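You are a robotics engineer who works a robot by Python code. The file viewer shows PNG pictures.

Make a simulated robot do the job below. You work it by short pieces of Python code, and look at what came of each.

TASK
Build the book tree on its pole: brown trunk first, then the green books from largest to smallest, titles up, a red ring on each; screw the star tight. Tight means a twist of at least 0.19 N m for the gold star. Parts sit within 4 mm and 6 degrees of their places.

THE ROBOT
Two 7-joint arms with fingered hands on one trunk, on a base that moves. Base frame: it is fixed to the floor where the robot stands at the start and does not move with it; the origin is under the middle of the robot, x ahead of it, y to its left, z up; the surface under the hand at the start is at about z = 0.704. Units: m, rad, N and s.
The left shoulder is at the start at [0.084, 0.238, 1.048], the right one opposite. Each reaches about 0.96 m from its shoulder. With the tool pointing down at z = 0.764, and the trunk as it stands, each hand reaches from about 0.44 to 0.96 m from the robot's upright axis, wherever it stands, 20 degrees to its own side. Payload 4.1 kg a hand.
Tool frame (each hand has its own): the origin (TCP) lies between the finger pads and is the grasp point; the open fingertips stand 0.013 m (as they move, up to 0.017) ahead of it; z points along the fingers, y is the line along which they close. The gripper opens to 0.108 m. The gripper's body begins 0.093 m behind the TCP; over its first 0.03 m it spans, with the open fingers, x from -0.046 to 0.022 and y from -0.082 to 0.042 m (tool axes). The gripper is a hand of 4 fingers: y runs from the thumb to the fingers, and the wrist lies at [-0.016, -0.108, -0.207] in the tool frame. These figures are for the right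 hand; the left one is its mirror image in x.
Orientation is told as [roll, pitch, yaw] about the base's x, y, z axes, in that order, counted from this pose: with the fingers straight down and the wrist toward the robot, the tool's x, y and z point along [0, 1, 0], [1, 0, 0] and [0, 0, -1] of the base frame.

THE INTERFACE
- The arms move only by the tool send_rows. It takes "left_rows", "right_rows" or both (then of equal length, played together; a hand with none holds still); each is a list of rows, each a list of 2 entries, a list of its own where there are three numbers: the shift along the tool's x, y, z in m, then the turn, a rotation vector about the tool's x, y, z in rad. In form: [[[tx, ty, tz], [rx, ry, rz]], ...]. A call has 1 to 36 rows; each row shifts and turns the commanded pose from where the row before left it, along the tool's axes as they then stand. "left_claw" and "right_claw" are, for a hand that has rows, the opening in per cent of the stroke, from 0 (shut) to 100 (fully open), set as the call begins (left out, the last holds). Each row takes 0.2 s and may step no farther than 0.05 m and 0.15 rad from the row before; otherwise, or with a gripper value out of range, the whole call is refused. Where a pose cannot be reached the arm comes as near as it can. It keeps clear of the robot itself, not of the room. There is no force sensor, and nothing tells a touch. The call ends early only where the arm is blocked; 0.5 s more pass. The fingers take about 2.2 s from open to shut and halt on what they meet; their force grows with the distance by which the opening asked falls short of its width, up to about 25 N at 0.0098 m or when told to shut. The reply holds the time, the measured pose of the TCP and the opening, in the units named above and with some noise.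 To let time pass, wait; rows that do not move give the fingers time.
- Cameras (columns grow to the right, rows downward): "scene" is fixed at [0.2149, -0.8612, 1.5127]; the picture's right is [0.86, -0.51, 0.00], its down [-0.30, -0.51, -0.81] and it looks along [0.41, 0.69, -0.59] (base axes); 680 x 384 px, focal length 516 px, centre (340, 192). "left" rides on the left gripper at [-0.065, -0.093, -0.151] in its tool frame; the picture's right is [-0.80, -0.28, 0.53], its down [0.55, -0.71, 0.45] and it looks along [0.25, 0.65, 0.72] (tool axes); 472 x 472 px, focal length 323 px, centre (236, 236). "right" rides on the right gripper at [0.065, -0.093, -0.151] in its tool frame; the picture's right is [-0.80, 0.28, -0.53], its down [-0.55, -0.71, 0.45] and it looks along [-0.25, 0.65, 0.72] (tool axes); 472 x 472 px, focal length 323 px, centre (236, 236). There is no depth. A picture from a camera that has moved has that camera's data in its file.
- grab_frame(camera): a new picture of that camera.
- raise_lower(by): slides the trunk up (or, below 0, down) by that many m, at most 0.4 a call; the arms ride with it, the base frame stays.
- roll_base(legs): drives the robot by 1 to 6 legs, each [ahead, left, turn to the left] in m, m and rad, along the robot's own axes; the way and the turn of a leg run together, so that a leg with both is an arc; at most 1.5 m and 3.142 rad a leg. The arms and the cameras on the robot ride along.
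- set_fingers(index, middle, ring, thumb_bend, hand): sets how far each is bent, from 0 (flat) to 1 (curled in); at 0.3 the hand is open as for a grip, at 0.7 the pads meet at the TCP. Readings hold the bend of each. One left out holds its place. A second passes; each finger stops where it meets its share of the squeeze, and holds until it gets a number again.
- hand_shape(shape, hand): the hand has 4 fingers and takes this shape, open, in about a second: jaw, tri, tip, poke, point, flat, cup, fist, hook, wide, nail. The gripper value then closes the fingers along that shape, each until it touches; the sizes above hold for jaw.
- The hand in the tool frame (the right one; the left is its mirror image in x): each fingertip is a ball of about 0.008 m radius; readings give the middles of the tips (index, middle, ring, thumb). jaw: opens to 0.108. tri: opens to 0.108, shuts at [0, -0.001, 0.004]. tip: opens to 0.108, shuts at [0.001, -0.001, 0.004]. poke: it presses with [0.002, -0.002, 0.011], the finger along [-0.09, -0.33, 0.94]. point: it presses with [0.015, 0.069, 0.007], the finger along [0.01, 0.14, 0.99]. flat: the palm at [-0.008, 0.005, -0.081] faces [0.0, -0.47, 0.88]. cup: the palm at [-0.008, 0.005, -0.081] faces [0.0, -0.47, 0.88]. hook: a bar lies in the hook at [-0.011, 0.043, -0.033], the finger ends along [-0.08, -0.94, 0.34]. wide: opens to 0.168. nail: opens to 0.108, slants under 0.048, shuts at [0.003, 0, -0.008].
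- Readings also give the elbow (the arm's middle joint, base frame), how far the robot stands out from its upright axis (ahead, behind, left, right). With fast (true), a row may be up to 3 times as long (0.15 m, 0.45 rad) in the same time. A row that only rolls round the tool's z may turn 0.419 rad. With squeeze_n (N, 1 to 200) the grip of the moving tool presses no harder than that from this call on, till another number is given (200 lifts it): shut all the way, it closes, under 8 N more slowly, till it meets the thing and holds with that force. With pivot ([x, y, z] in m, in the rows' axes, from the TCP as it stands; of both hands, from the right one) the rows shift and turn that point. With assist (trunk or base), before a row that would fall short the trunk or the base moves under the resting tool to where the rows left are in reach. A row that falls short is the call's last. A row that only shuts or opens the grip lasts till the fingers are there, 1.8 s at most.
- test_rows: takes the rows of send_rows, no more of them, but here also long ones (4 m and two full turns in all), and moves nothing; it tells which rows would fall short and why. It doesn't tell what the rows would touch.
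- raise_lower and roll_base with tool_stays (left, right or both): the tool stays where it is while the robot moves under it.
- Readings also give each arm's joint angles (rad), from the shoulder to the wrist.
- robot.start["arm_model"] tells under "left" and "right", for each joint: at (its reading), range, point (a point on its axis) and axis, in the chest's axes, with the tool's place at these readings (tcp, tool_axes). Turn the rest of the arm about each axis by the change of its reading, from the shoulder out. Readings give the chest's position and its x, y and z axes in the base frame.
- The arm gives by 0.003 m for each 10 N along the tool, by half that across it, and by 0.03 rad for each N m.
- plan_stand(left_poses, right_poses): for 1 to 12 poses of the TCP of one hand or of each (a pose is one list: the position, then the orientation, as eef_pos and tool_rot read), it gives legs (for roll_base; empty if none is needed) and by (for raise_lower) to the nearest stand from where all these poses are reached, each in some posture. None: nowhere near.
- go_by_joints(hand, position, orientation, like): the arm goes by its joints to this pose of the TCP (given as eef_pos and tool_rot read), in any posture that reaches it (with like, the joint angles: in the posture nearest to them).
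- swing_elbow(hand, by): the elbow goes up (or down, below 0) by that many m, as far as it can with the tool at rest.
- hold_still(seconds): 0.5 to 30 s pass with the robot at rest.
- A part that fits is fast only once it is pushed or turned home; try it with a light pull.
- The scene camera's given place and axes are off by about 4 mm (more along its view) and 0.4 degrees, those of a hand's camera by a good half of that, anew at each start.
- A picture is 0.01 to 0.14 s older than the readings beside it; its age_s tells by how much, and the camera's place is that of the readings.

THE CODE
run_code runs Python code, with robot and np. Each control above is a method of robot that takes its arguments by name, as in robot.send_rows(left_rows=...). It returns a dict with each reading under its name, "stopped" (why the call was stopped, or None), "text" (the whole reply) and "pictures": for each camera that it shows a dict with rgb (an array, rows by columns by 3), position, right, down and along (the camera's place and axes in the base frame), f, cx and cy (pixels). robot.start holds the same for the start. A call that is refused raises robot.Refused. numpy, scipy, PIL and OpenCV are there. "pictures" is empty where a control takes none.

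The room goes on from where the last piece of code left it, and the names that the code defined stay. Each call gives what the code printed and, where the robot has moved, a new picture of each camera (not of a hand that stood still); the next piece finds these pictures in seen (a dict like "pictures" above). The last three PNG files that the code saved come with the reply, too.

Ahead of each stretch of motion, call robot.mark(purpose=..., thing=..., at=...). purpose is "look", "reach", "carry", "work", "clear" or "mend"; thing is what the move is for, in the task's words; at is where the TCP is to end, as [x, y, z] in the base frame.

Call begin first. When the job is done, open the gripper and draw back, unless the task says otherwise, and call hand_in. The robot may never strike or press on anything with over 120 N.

Request:
begin()

```text
The code runs in /workdir/runs/start0.
time_s: 0.0
left_eef_pos: [0.5585, 0.3404, 0.9597]
left_tool_rot: [-0.003, 0.002, 0.001]
left_finger_gap: 0.1076
left_shape: jaw
left_bend: [0.3, 0.3, 0.3, 0.3]
left_fingertips: [[-0.0093, 0.0611, 0.0041], [0.0101, 0.0621, 0.0048], [0.0278, 0.0613, 0.0004], [0.0064, -0.0613, 0.0012]]
left_joint angles: [0.679, 1.22, -0.216, 2.337, 1.133, -1.714, 0.97]
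left_elbow: [0.2569, 0.5732, 0.9788]
right_eef_pos: [0.6051, -0.2054, 0.9856]
right_tool_rot: [0.0, 0.002, 0.0]
right_finger_gap: 0.1077
right_shape: jaw
right_bend: [0.3, 0.3, 0.3, 0.3]
right_fingertips: [[0.0092, 0.0612, 0.0039], [-0.0104, 0.0614, 0.0043], [-0.0287, 0.0624, -0.0006], [-0.0072, -0.0609, 0.0012]]
right_joint angles: [1.253, 1.11, -0.667, 1.883, -1.965, 1.648, -2.227]
right_elbow: [0.362, -0.5071, 1.0745]
trunk travel left (down, up): [-0.55, 0.39]
robot x, y, heading: [-0.0028, 0.0013, 0.005]
stands out: [0.686, 0.289, 0.655, 0.586]
chest position: [0.0041, 0.0003, 1.0455]
chest axes: [[1.0, 0.0, -0.0038], [0.0, 1.0, -0.0004], [0.0038, 0.0004, 1.0]]
at 0 s; pictures: scene, right, left
```

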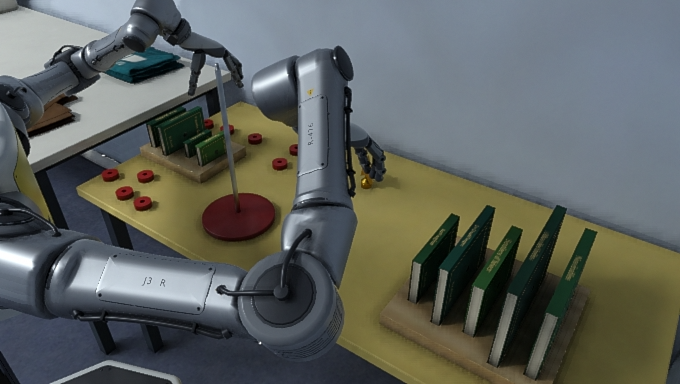

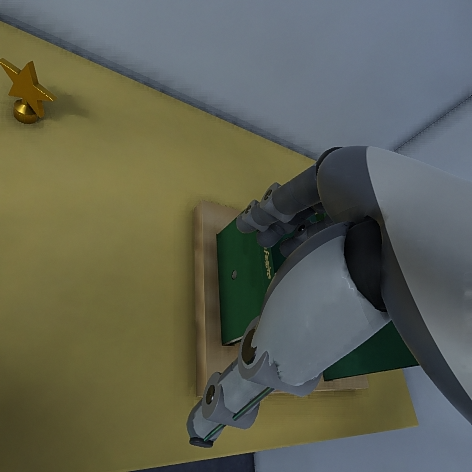

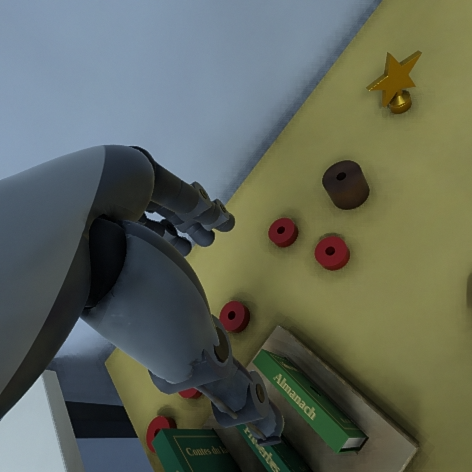

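```python
from PIL import Image
import numpy as np, json
print(robot.start.keys())
P=robot.start['pictures']
for k,v in P.items():
    print(k,{a:b for a,b in v.items() if a!='rgb'})
print(robot.start['arm_model'])
def save(img,name,box=None,s=3):
    im=Image.fromarray(img['rgb'] if isinstance(img,dict) else img)
    if box: im=im.crop(box)
    im=im.resize((int(im.width*s),int(im.height*s)),Image.BICUBIC)
    im.save(name)
save(P['scene'],'a.png',(60,40,400,260),4)
save(P['scene'],'b.png',(360,180,680,384),4)
save(P['left'],'c.png',None,2.5)
```

```text
dict_keys(['stopped', 'text', 'time_s', 'left_eef_pos', 'left_tool_rot', 'left_finger_gap', 'left_shape', 'left_bend', 'left_fingertips', 'left_joint angles', 'left_elbow', 'right_eef_pos', 'right_tool_rot', 'right_finger_gap', 'right_shape', 'right_bend', 'right_fingertips', 'right_joint angles', 'right_elbow', 'trunk travel left (down, up)', 'robot x, y, heading', 'stands out', 'chest position', 'chest axes', 'pictures', 'arm_model'])
scene {'position': array([ 0.2149, -0.8612,  1.5127]), 'right': array([ 0.8586, -0.5126,  0.    ]), 'down': array([-0.3021, -0.5061, -0.8078]), 'along': array([ 0.4141,  0.6936, -0.5894]), 'f': 516.0, 'cx': 340.0, 'cy': 192.0, 'age_s': 0.032}
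right {'position': array([ 0.5118, -0.141 ,  1.1371]), 'right': array([ 0.2838, -0.7974,  0.5326]), 'down': array([-0.7071, -0.5492, -0.4454]), 'along': array([ 0.6477, -0.2502, -0.7196]), 'f': 323.2, 'cx': 236.0, 'cy': 236.0, 'age_s': 0.033}
left {'position': array([0.4661, 0.2752, 1.1097]), 'right': array([-0.2836, -0.7983, -0.5313]), 'down': array([-0.7063,  0.5486, -0.4474]), 'along': array([ 0.6486,  0.2483, -0.7195]), 'f': 323.2, 'cx': 236.0, 'cy': 236.0, 'age_s': 0.035}
{'left': {'at': [0.67911, 1.21964, -0.21677, 2.33769, 1.13289, -1.71444, 0.97005], 'range': [[-1.15192, 2.96706], [-0.40143, 2.56563], [-2.56563, 2.56563], [0.03491, 2.51327], [-2.86234, 2.86234], [-2.00713, 2.00713], [-3.00197, 3.00197]], 'point': [[0.066, 0.1652, -0.0034], [0.0797, 0.2374, 0.0013], [0.1235, 0.3407, -0.0232], [0.253, 0.5733, -0.0671], [0.3185, 0.5017, -0.0148], [0.4418, 0.3554, 0.1195], [0.4751, 0.3554, 0.0758]], 'axis': [[0.0011, -0.9552, -0.2959], [0.7758, -0.1859, 0.603], [-0.3815, -0.8993, 0.2136], [0.3239, -0.3465, -0.8803], [-0.3586, 0.8161, -0.4532], [-0.6555, -0.5658, -0.5001], [-0.6064, -0.0003, 0.7952]], 'slides': [False, False, False, False, False, False, False], 'tcp': [0.5512, 0.3392, -0.0868], 'tool_axes': [[-0.0007, 1.0, -0.0001], [1.0, 0.0007, 0.0057], [0.0057, -0.0001, -1.0]]}, 'right': {'at': [1.25245, 1.11038, -0.66654, 1.88304, -1.96524, 1.64794, -2.22687], 'range': [[-1.15192, 2.96706], [-0.40143, 2.56563], [-2.56563, 2.56563], [0.03491, 2.51327], [-2.86234, 2.86234], [-2.00713, 2.00713], [-3.00197, 3.00197]], 'point': [[0.066, -0.1661, -0.0035], [0.0866, -0.2353, 0.0108], [0.1618, -0.3221, 0.012], [0.3584, -0.5062, 0.0291], [0.4306, -0.4398, 0.0794], [0.4874, -0.2227, 0.1448], [0.5208, -0.2227, 0.1011]], 'axis': [[-0.0011, -0.9555, 0.2951], [-0.3095, -0.2803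, -0.9087], [0.6545, -0.756, 0.0103], [-0.3508, -0.2917, 0.8899], [0.4362, 0.79, 0.4309], [-0.6302, 0.61, -0.4803], [0.6068, 0.001, -0.7949]], 'slides': [False, False, False, False, False, False, False], 'tcp': [0.5969, -0.2063, -0.0615], 'tool_axes': [[-0.0006, 1.0, 0.0008], [1.0, 0.0006, 0.0062], [0.0062, 0.0008, -1.0]]}}
at 0 s; pictures: a.png, b.png, c.png
```

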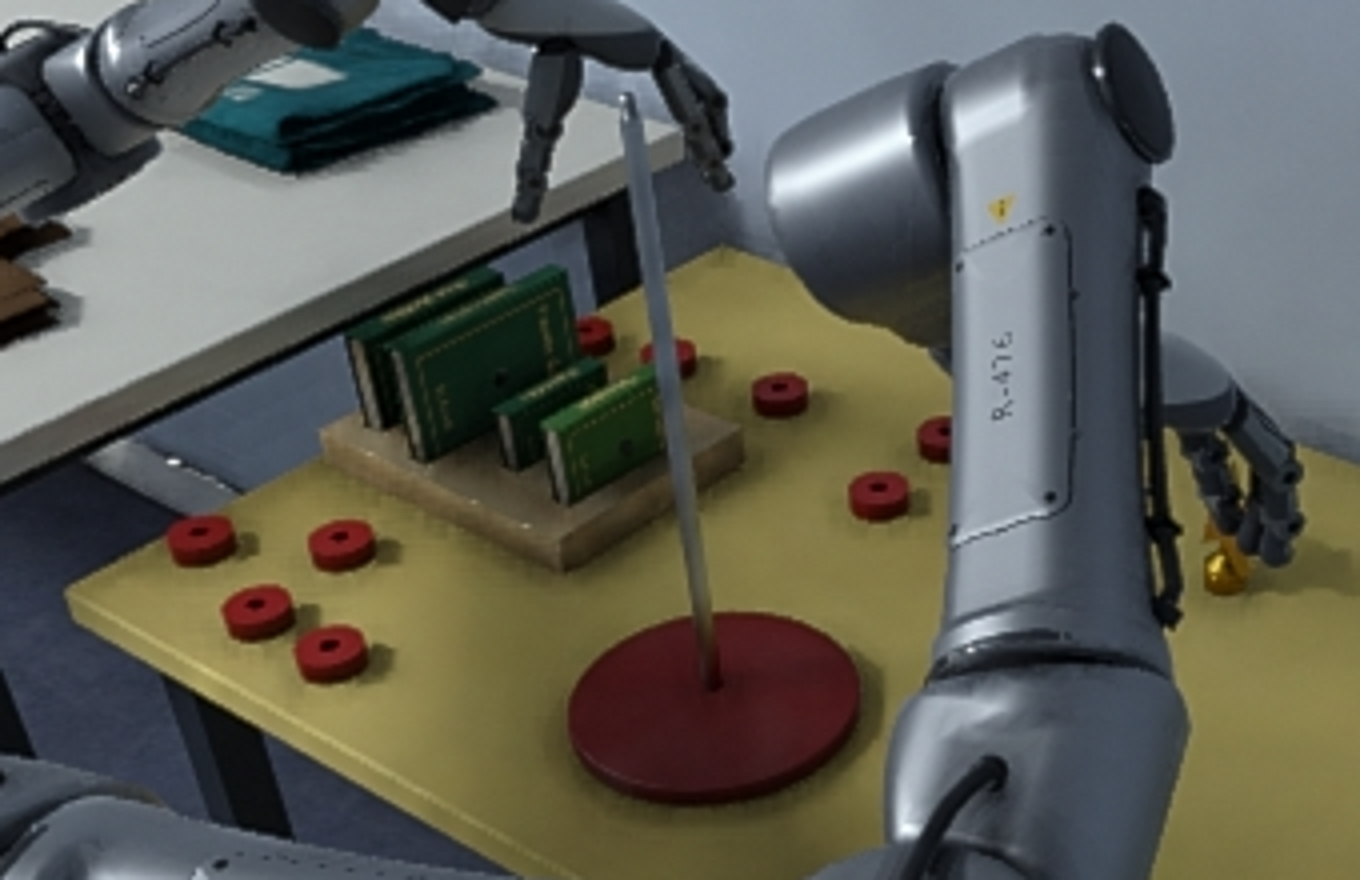

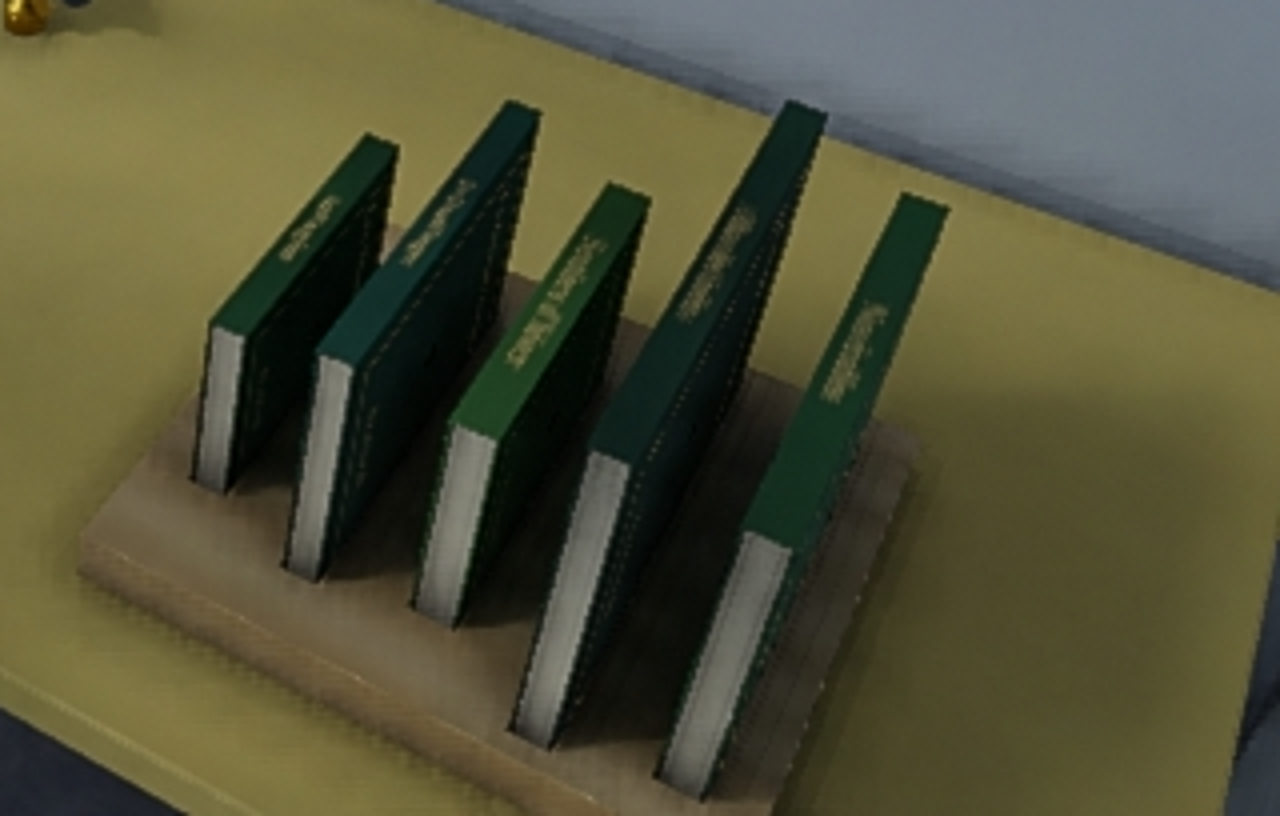

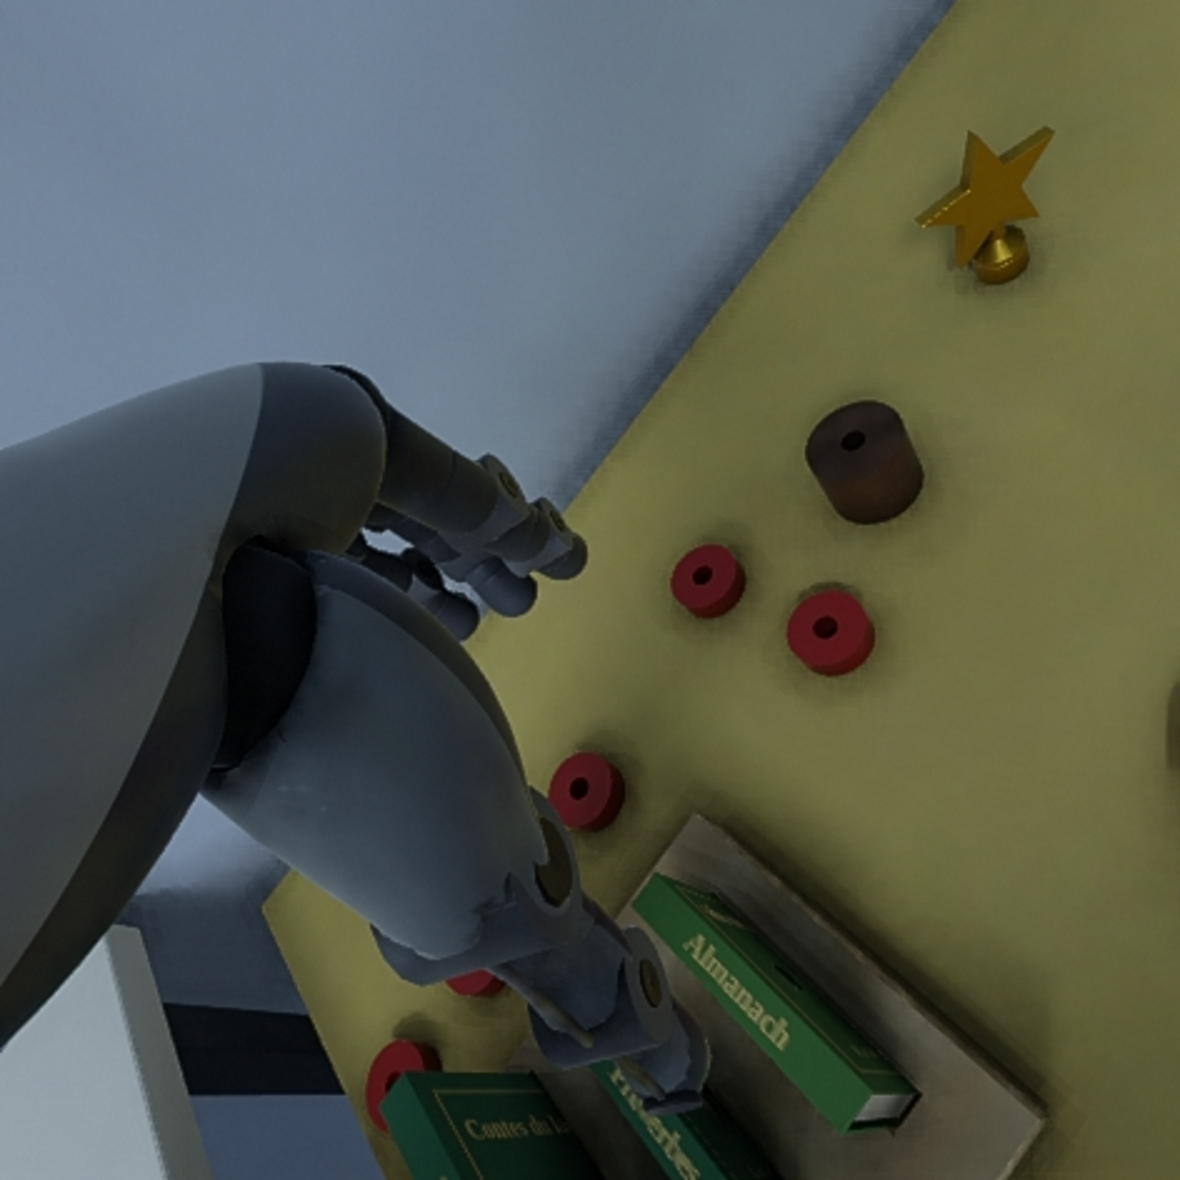

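```python
import time
def grab(cam,n=6):
    fr=[]
    for i in range(n):
        r=robot.grab_frame(camera=cam)
        p=r['pictures'][cam]
        fr.append(p['rgb'].astype(float))
    q=dict(p); q['rgb']=np.clip(np.mean(fr,0),0,255).astype(np.uint8); q['rgbf']=np.mean(fr,0)
    return q
t=time.time()
S0=grab('scene',10); L0=grab('left',6); R0=grab('right',6)
print(time.time()-t)
r=robot.grab_frame(camera='scene'); print(r.keys()); print(r['text'])
def ray(p,u,v):
    d=np.array(p['along'])+np.array(p['right'])*(u-p['cx'])/p['f']+np.array(p['down'])*(v-p['cy'])/p['f']
    return np.array(p['position']),d/np.linalg.norm(d)
def onz(p,u,v,z):
    o,d=ray(p,u,v); return o+d*(z-o[2])/d[2]
def proj(p,X):
    X=np.array(X,float)-p['position']; z=X@p['along']
    return np.stack([p['cx']+p['f']*(X@p['right'])/z,p['cy']+p['f']*(X@p['down'])/z],-1)
def tri(obs):
    A=np.zeros((3,3));b=np.zeros(3)
    for p,u,v in obs:
        o,d=ray(p,u,v);M=np.eye(3)-np.outer(d,d);A+=M;b+=M@o
    X=np.linalg.solve(A,b)
    return X,[np.round(proj(p,X)-[u,v],1) for p,u,v in obs]
from PIL import ImageDraw
def zoom(p,name,box,s=6,gain=1.0,grid=10,pts=None,gamma=1.0):
    a=p['rgbf'] if 'rgbf' in p else p['rgb'].astype(float)
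    a=255*np.clip(a*gain/255,0,1)**gamma
    im=Image.fromarray(a.astype(np.uint8)).crop(box)
    im=im.resize((int(im.width*s),int(im.height*s)),Image.BICUBIC)
    d=ImageDraw.Draw(im)
    if grid:
        for u in range((box[0]//grid+1)*grid,box[2],grid):
            x=(u-box[0])*s; d.line([(x,0),(x,8)],fill=(255,255,0)); d.text((x+2,8),str(u),fill=(255,255,0))
        for v in range((box[1]//grid+1)*grid,box[3],grid):
            y=(v-box[1])*s; d.line([(0,y),(8,y)],fill=(255,255,0)); d.text((10,y-5),str(v),fill=(255,255,0))
    if pts is not None:
        for u,v in pts:
            x=(u-box[0])*s;y=(v-box[1])*s; d.ellipse([x-1.5,y-1.5,x+1.5,y+1.5],fill=(0,255,255))
    im.save(name)
zoom(S0,'a.png',(130,90,260,190),10,1.5,gamma=0.8)
zoom(S0,'b.png',(370,190,620,384),5,1.8,gamma=0.7)
zoom(R0,'c.png',(170,170,430,430),4.5,1.6,gamma=0.8)
```

```text
12.666133642196655
dict_keys(['stopped', 'text', 'taken', 'pictures'])
taken
at 0 s; pictures: a.png, b.png, c.png
```

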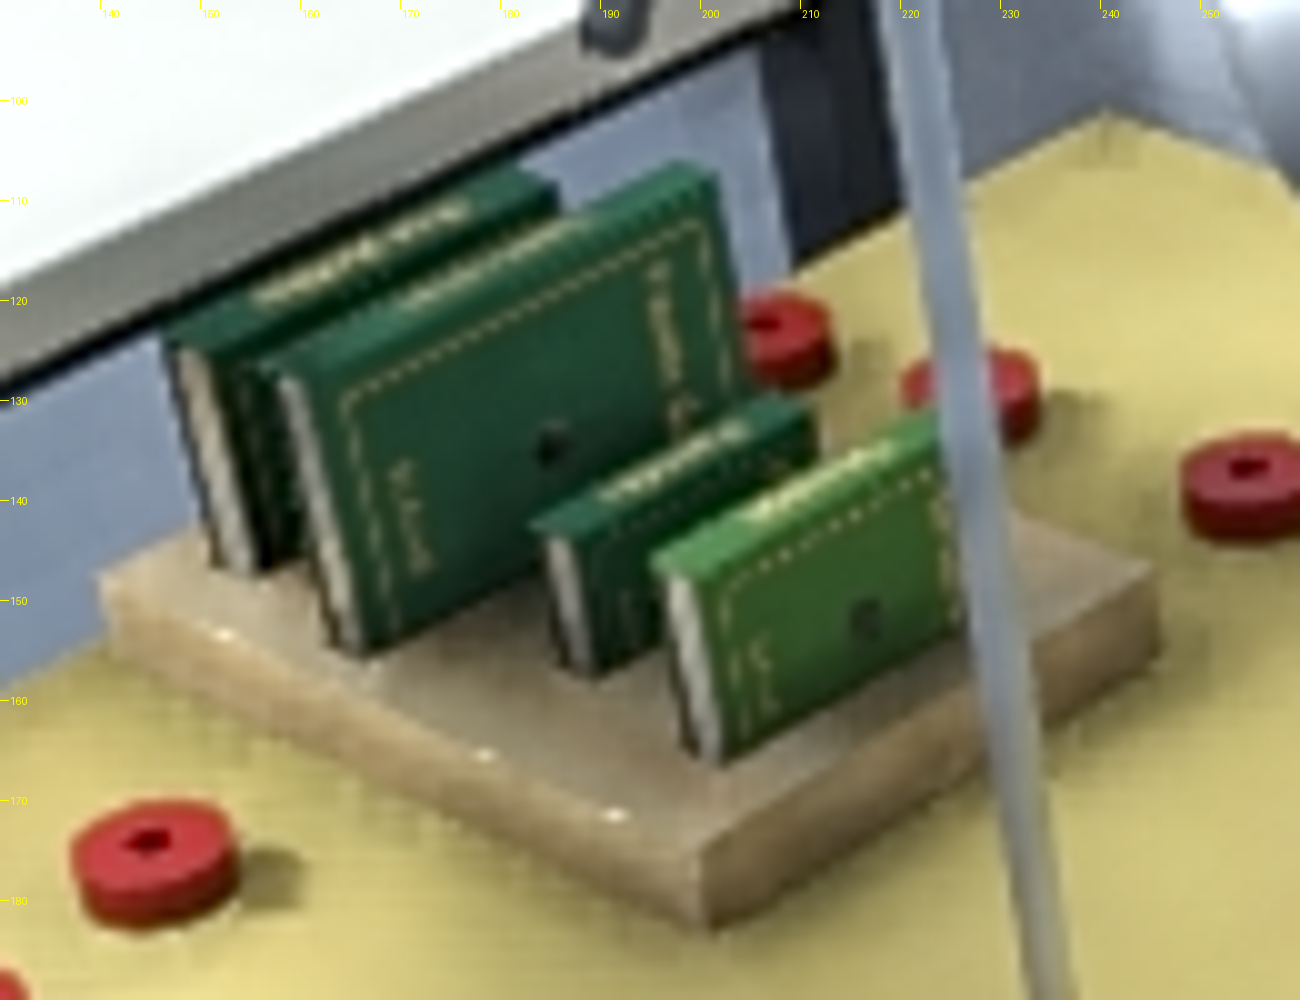

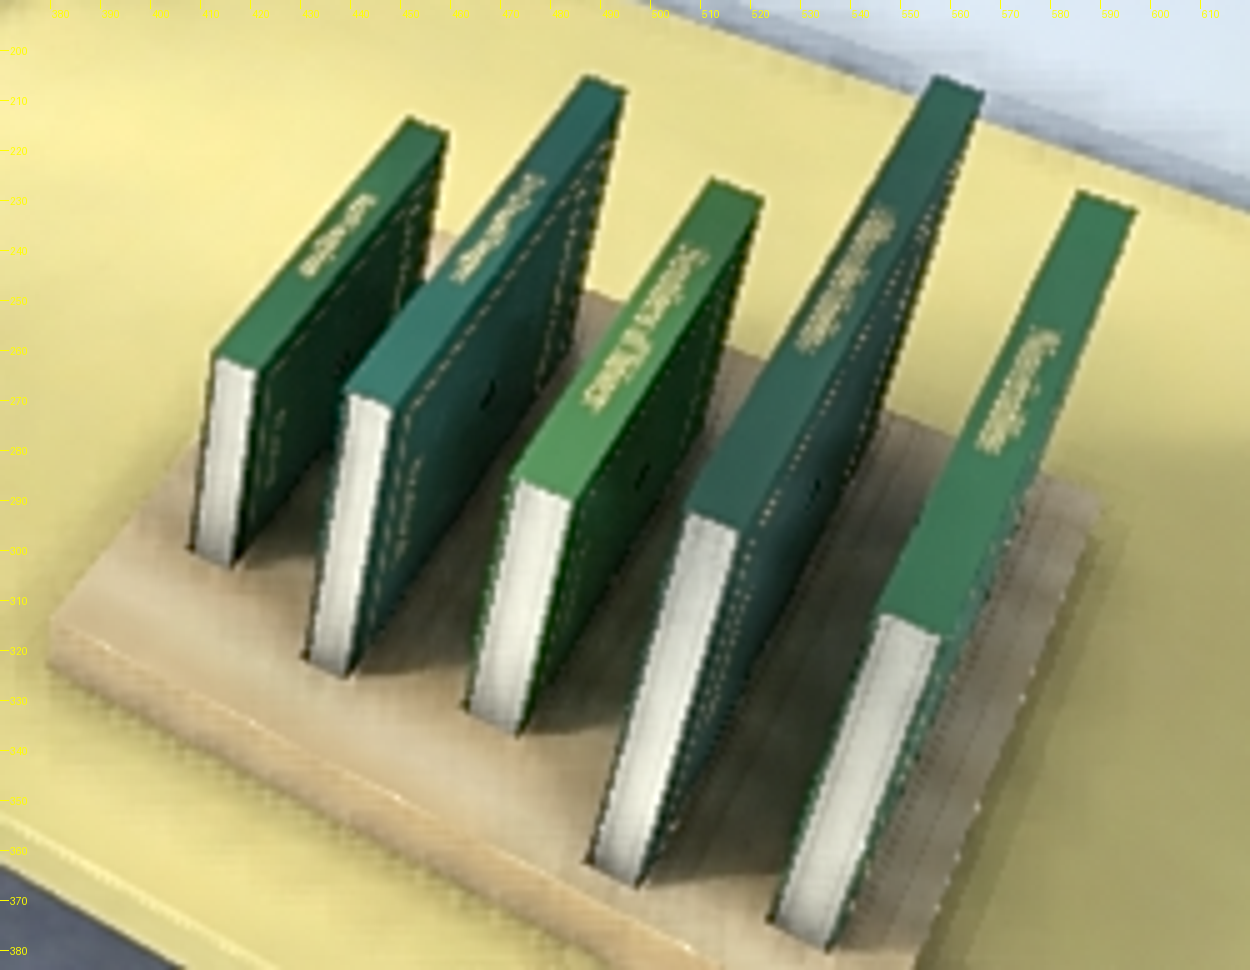

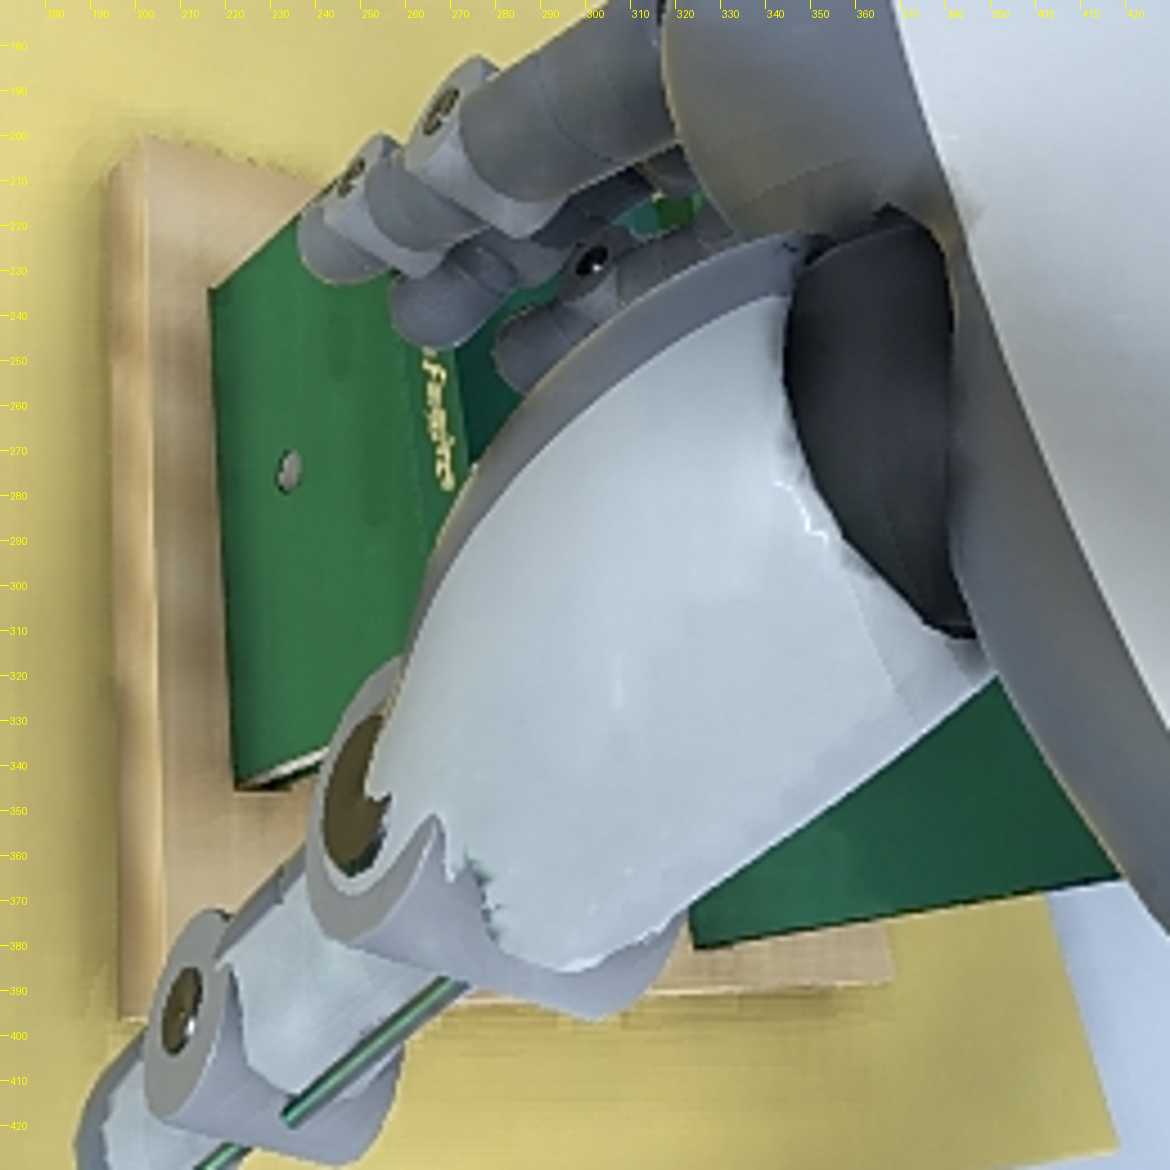

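```python
np.set_printoptions(precision=4,suppress=True,linewidth=160)
Z=0.704
print('table corners', onz(S0,77,187,Z), onz(S0,241,101.5,Z), onz(R0,418,425,Z), onz(L0,105,363,Z))
print('tri table corner', tri([(S0,241,101.5),(L0,105,363.5)]))
print('tri left rack corner far', tri([(S0,245.5,146.5),(L0,279,325.5)]))
print('tri left rack corner near', tri([(S0,200.5,174.5),(L0,418,447)]))
print('tri right rack corner', tri([(S0,380,313.5),(R0,206,397)]))
print('tri right rack corner far', tri([(S0,458,236),(R0,202.5,200.5)]))
print('ring', tri([(S0,279.5,161.8),(L0,330,250.7)]), tri([(S0,254.8,136.7),(L0,231.6,315.3)]))
print('star', tri([(R0,28,112),(L0,400,102),(S0,366.3,183)]))
zoom(S0,'a.png',(190,50,300,250),6,1.5,gamma=0.8)
zoom(S0,'b.png',(90,110,310,220),6,1.5,gamma=0.8)
zoom(L0,'c.png',(250,30,450,290),5,1.6,gamma=0.8)
```

```text
table corners [0.1863 0.4734 0.704 ] [0.761  0.7296 0.704 ] [ 0.7627 -0.7908  0.704 ] [0.7561 0.745  0.704 ]
tri table corner (array([0.7748, 0.7745, 0.6799]), [array([-0.4,  0.4]), array([-0.5, -0.9])])
tri left rack corner far (array([0.642 , 0.3982, 0.7277]), [array([-0.6,  0.4]), array([-0.7, -1.5])])
tri left rack corner near (array([0.478 , 0.3195, 0.7321]), [array([-1.5,  0.2]), array([-1.8, -5.3])])
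tri right rack corner (array([ 0.6235, -0.3256,  0.7317]), [array([-0.7,  0.4]), array([ 0.8, -1.1])])
tri right rack corner far (array([ 0.9325, -0.2055,  0.7015]), [array([-0.6,  0.7]), array([ 0.6, -1. ])])
ring (array([0.7028, 0.2934, 0.7135]), [array([-0.,  0.]), array([-0. , -0.1])]) (array([0.7002, 0.4668, 0.7101]), [array([-0.2,  0.2]), array([-0.3, -0.6])])
star (array([0.8628, 0.0845, 0.71  ]), [array([0.1, 1.2]), array([-0.2,  0.2]), array([ 0.1, -0.6])])
at 0 s; pictures: a.png, b.png, c.png
```

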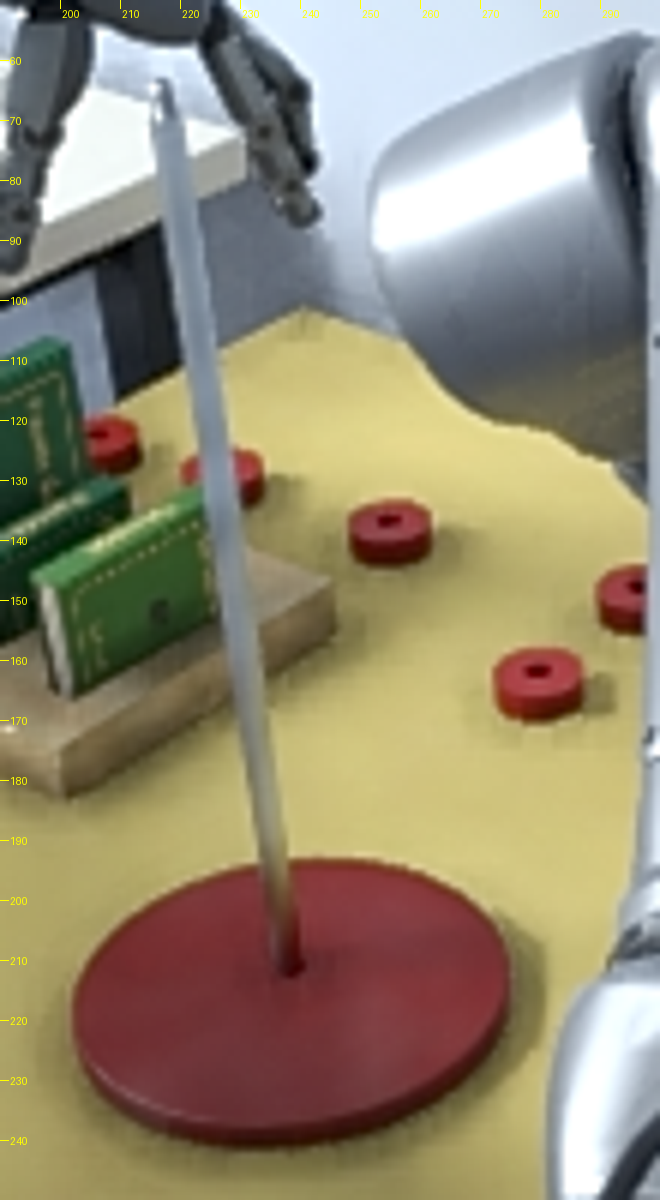

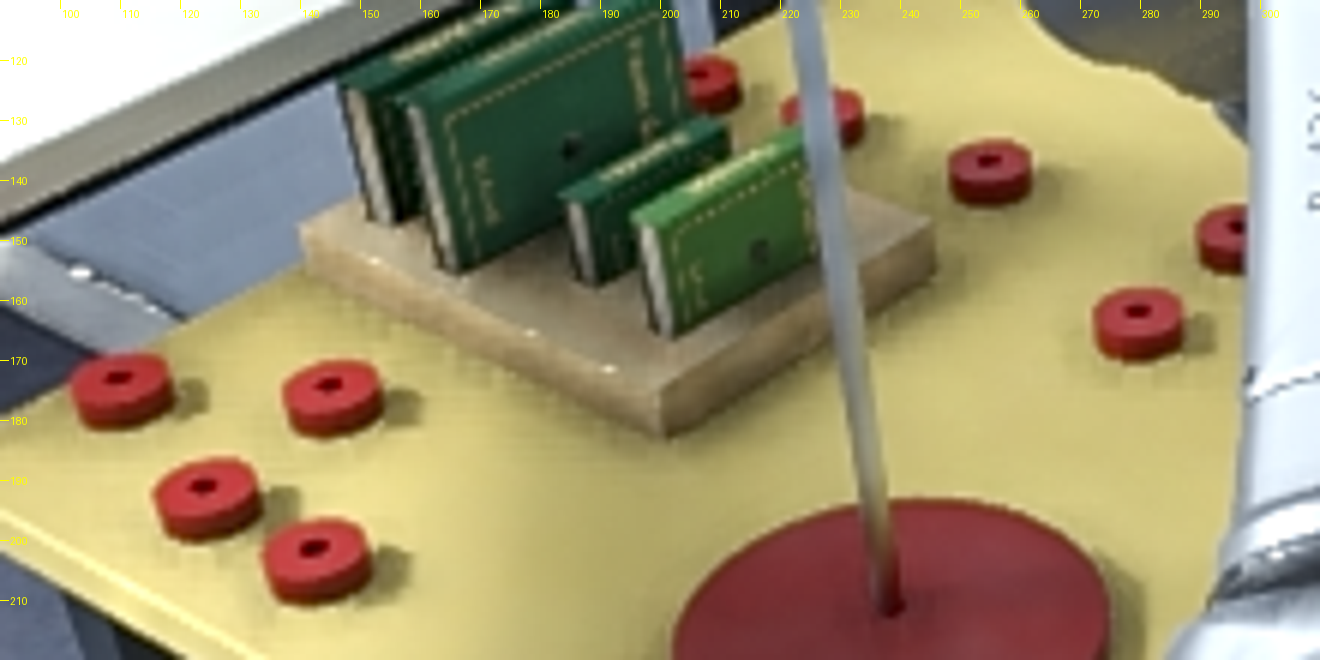

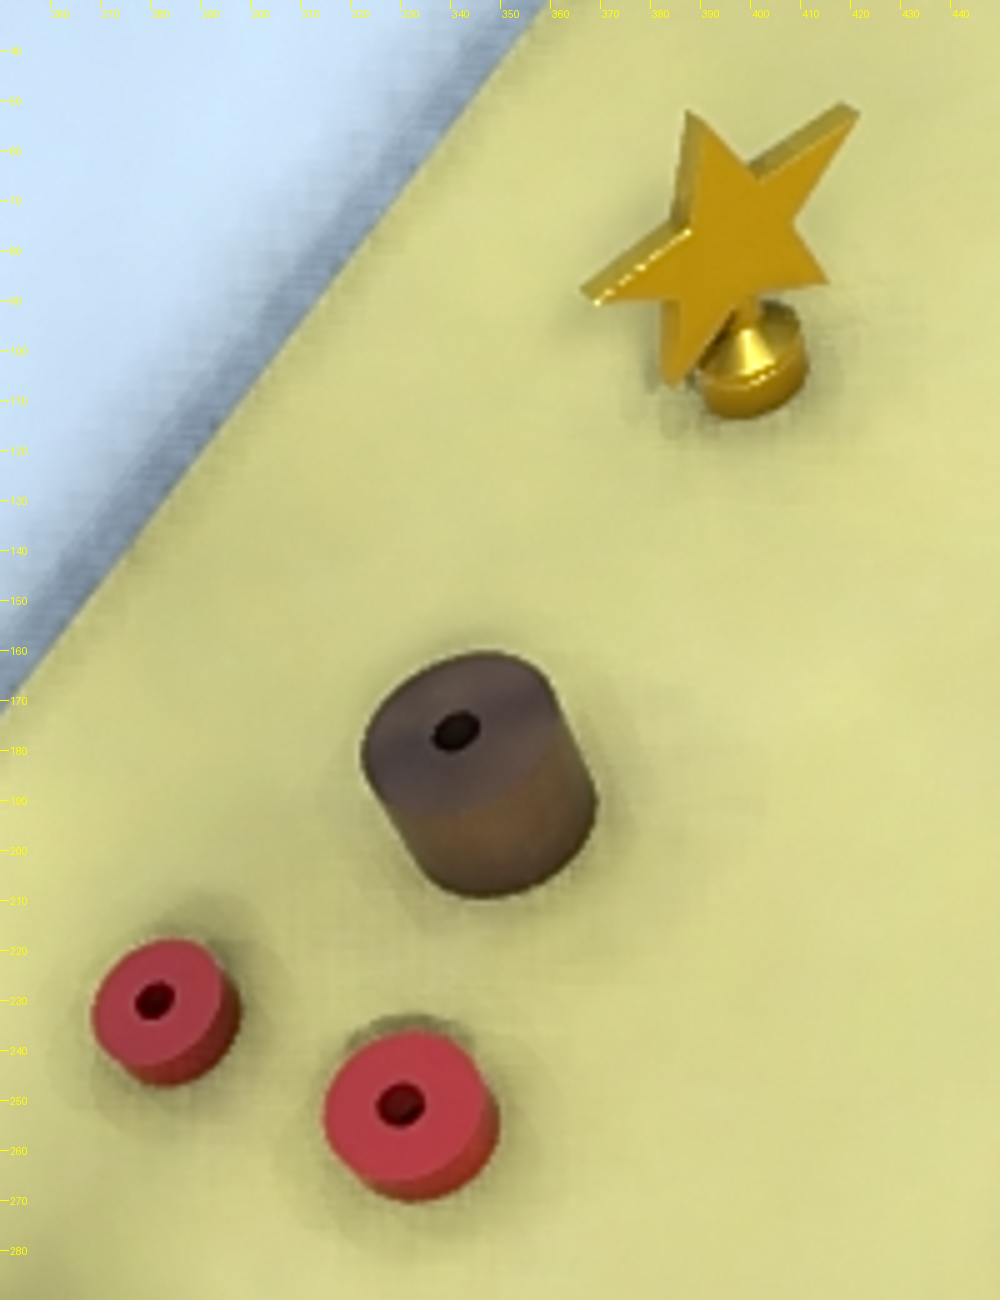

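```python
from scipy.spatial.transform import Rotation as Rot
R_0=np.array([[0,1,0],[1,0,0],[0,0,-1]],float).T
def rpy2R(r): return Rot.from_euler('xyz',r).as_matrix()@R_0
def R2rpy(R): return Rot.from_matrix(R@R_0.T).as_euler('xyz')
st=robot.start
pb=onz(S0,238.3,211.5,0.716); print('pole base',pb)
def onvert(p,u,v,xy):
    o,d=ray(p,u,v); t=((np.array(xy)-o[:2])@d[:2])/(d[:2]@d[:2]); return o+t*d
print('pole top',onvert(S0,217,63,pb[:2]), onvert(S0,217.5,71,pb[:2]))
print('base dia',onz(S0,202,219,0.716),onz(S0,275,211,0.716))
for uv in [(109.7,172.7),(145,174),(124,191),(142.3,201.2),(206.3,122.3),(227,128),(254.8,136.7),(279.5,161.8),(296,147.8)]:
    print('ring',onz(S0,*uv,0.72))
for uv in [(330,250.7),(281,230),(231.6,315.3)]:
    print('ringL',onz(L0,*uv,0.72))
print('trunk', onz(L0,341,176.2,0.754), onz(L0,347,191,0.704))
# right rack books: near-end top corners (left,right), far-end top corners, near-end bottom corners
RB={'R1':[(412.4,260.6),(421.6,264),(451.6,213),(460,216.6),(407.6,300),(417,303.6)],
'R2':[(439,268),(449,271.6),(487,204.8),(495.4,208.4),(430.4,321.4),(440.4,325.6)],
'R3':[(472.4,285),(485,290.4),(512.4,225.4),(523,230),(462.6,331.4),(474.6,337.4)],
'R4':[(507,291.6),(518.6,296),(556.8,204.6),(567,208.6),(487,362),(498.4,367.4)],
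'R5':[(545.4,312.6),(559,317.6),(585.6,227.8),(597.6,232),(523.2,373.6),(536,380)]}
LB={'L1':[(195.2,146),(200,148),(223,131),(227,133),(197.8,164.5),(202.8,166.7)],
'L2':[(183,142.2),(188,144),(207,129.4),(211.3,131),(185.5,156.7),(190.4,158)],
'L3':[(155.8,126.3),(161.3,128),(197.6,106),(201.8,107.7),(162.5,154),(167.4,155.8)],
'L4':[(146,123.3),(151.5,125.3),(181,106.8),(185.8,108.7),(151,146.3),(156,147.7)]}
ZR=0.732
for k,c in {**RB,**LB}.items():
    b1=onz(S0,*c[4],ZR);b2=onz(S0,*c[5],ZR)
    t1=onvert(S0,*c[0],b1[:2]);t2=onvert(S0,*c[1],b2[:2]); zt=(t1[2]+t2[2])/2
    n1=onz(S0,*c[0],zt);n2=onz(S0,*c[1],zt)
    f1=onz(S0,*c[2],zt);f2=onz(S0,*c[3],zt)
    n=(n1+n2)/2;f=(f1+f2)/2
    print(k,'near',n,'far',f,'len %.4f'%np.linalg.norm(f-n),'yaw %.1f'%np.degrees(np.arctan2(*(f-n)[1::-1])),'th',np.linalg.norm(n1-n2).round(4),np.linalg.norm(f1-f2).round(4),'ctr',(n+f)/2)
for h,c in (('left',L0),('right',R0)):
    R=rpy2R(st[h+'_tool_rot']); tips=np.array(st[h+'_eef_pos'])+np.array(st[h+'_fingertips'])@R.T
    print(h,proj(c,tips),proj(S0,tips))
    zoom(c,h+'.png',(120,150,360,460),4,1.6,gamma=0.8,pts=proj(c,tips))
alltips=np.vstack([np.array(st[h+'_eef_pos'])+np.array(st[h+'_fingertips'])@rpy2R(st[h+'_tool_rot']).T for h in('left','right')])
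zoom(S0,'a.png',(170,50,400,200),6,1.5,gamma=0.8,pts=proj(S0,alltips))
```

```text
pole base [0.5149 0.1354 0.716 ]
pole top [0.5162 0.1351 1.1031] [0.5149 0.1355 1.0859]
base dia [0.4276 0.1531 0.716 ] [0.5943 0.0904 0.716 ]
ring [0.2747 0.4732 0.72  ]
ring [0.3564 0.417  0.72  ]
ring [0.2894 0.3648 0.72  ]
ring [0.3196 0.2954 0.72  ]
ring [0.5985 0.6156 0.72  ]
ring [0.6419 0.5463 0.72  ]
ring [0.6953 0.4512 0.72  ]
ring [0.6991 0.2842 0.72  ]
ring [0.7738 0.3284 0.72  ]
ringL [0.6988 0.2931 0.72  ]
ringL [0.7749 0.3382 0.72  ]
ringL [0.6933 0.4619 0.72  ]
trunk [0.7681 0.2257 0.754 ] [0.7799 0.2258 0.704 ]
R1 near [ 0.6969 -0.3339  0.8399] far [ 0.8536 -0.2625  0.8399] len 0.1723 yaw 24.5 th 0.0184 0.0195 ctr [ 0.7753 -0.2982  0.8399]
R2 near [ 0.7013 -0.3995  0.8739] far [ 0.9005 -0.3092  0.8739] len 0.2187 yaw 24.4 th 0.0182 0.0185 ctr [ 0.8009 -0.3544  0.8739]
R3 near [ 0.7379 -0.4509  0.8562] far [ 0.9158 -0.3707  0.8562] len 0.1951 yaw 24.3 th 0.0227 0.0221 ctr [ 0.8268 -0.4108  0.8562]
R4 near [ 0.7297 -0.5227  0.9123] far [ 0.9747 -0.4112  0.9123] len 0.2692 yaw 24.5 th 0.018 0.0195 ctr [ 0.8522 -0.4669  0.9123]
R5 near [ 0.7671 -0.5735  0.8914] far [ 0.9912 -0.4718  0.8914] len 0.2461 yaw 24.4 th 0.0202 0.0213 ctr [ 0.8792 -0.5227  0.8914]
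L1 near [0.4978 0.3609 0.7914] far [0.5903 0.4006 0.7914] len 0.1007 yaw 23.2 th 0.0184 0.0175 ctr [0.544  0.3808 0.7914]
L2 near [0.4807 0.4203 0.7784] far [0.5615 0.4567 0.7784] len 0.0886 yaw 24.2 th 0.0189 0.0171 ctr [0.5211 0.4385 0.7784]
L3 near [0.4276 0.4669 0.8215] far [0.5642 0.5277 0.8215] len 0.1495 yaw 24.0 th 0.0202 0.0184 ctr [0.4959 0.4973 0.8215]
L4 near [0.4129 0.5271 0.8063] far [0.5281 0.5776 0.8063] len 0.1258 yaw 23.7 th 0.0224 0.0214 ctr [0.4705 0.5523 0.8063]
left [[226.9643 223.415 ]
 [205.6526 238.1786]
 [183.0691 249.8374]
 [267.6356 423.0871]] [[237.1433  84.5081]
 [234.7314  81.9929]
 [231.7202  78.0727]
 [188.2523  91.7173]]
right [[243.2002 222.1784]
 [264.6719 237.6026]
 [288.738  247.5231]
 [203.4507 419.3921]] [[365.0623 168.4434]
 [370.9754 173.6565]
 [377.1477 176.1242]
 [311.4057 191.382 ]]
at 0 s; pictures: left.png, right.png, a.png
```

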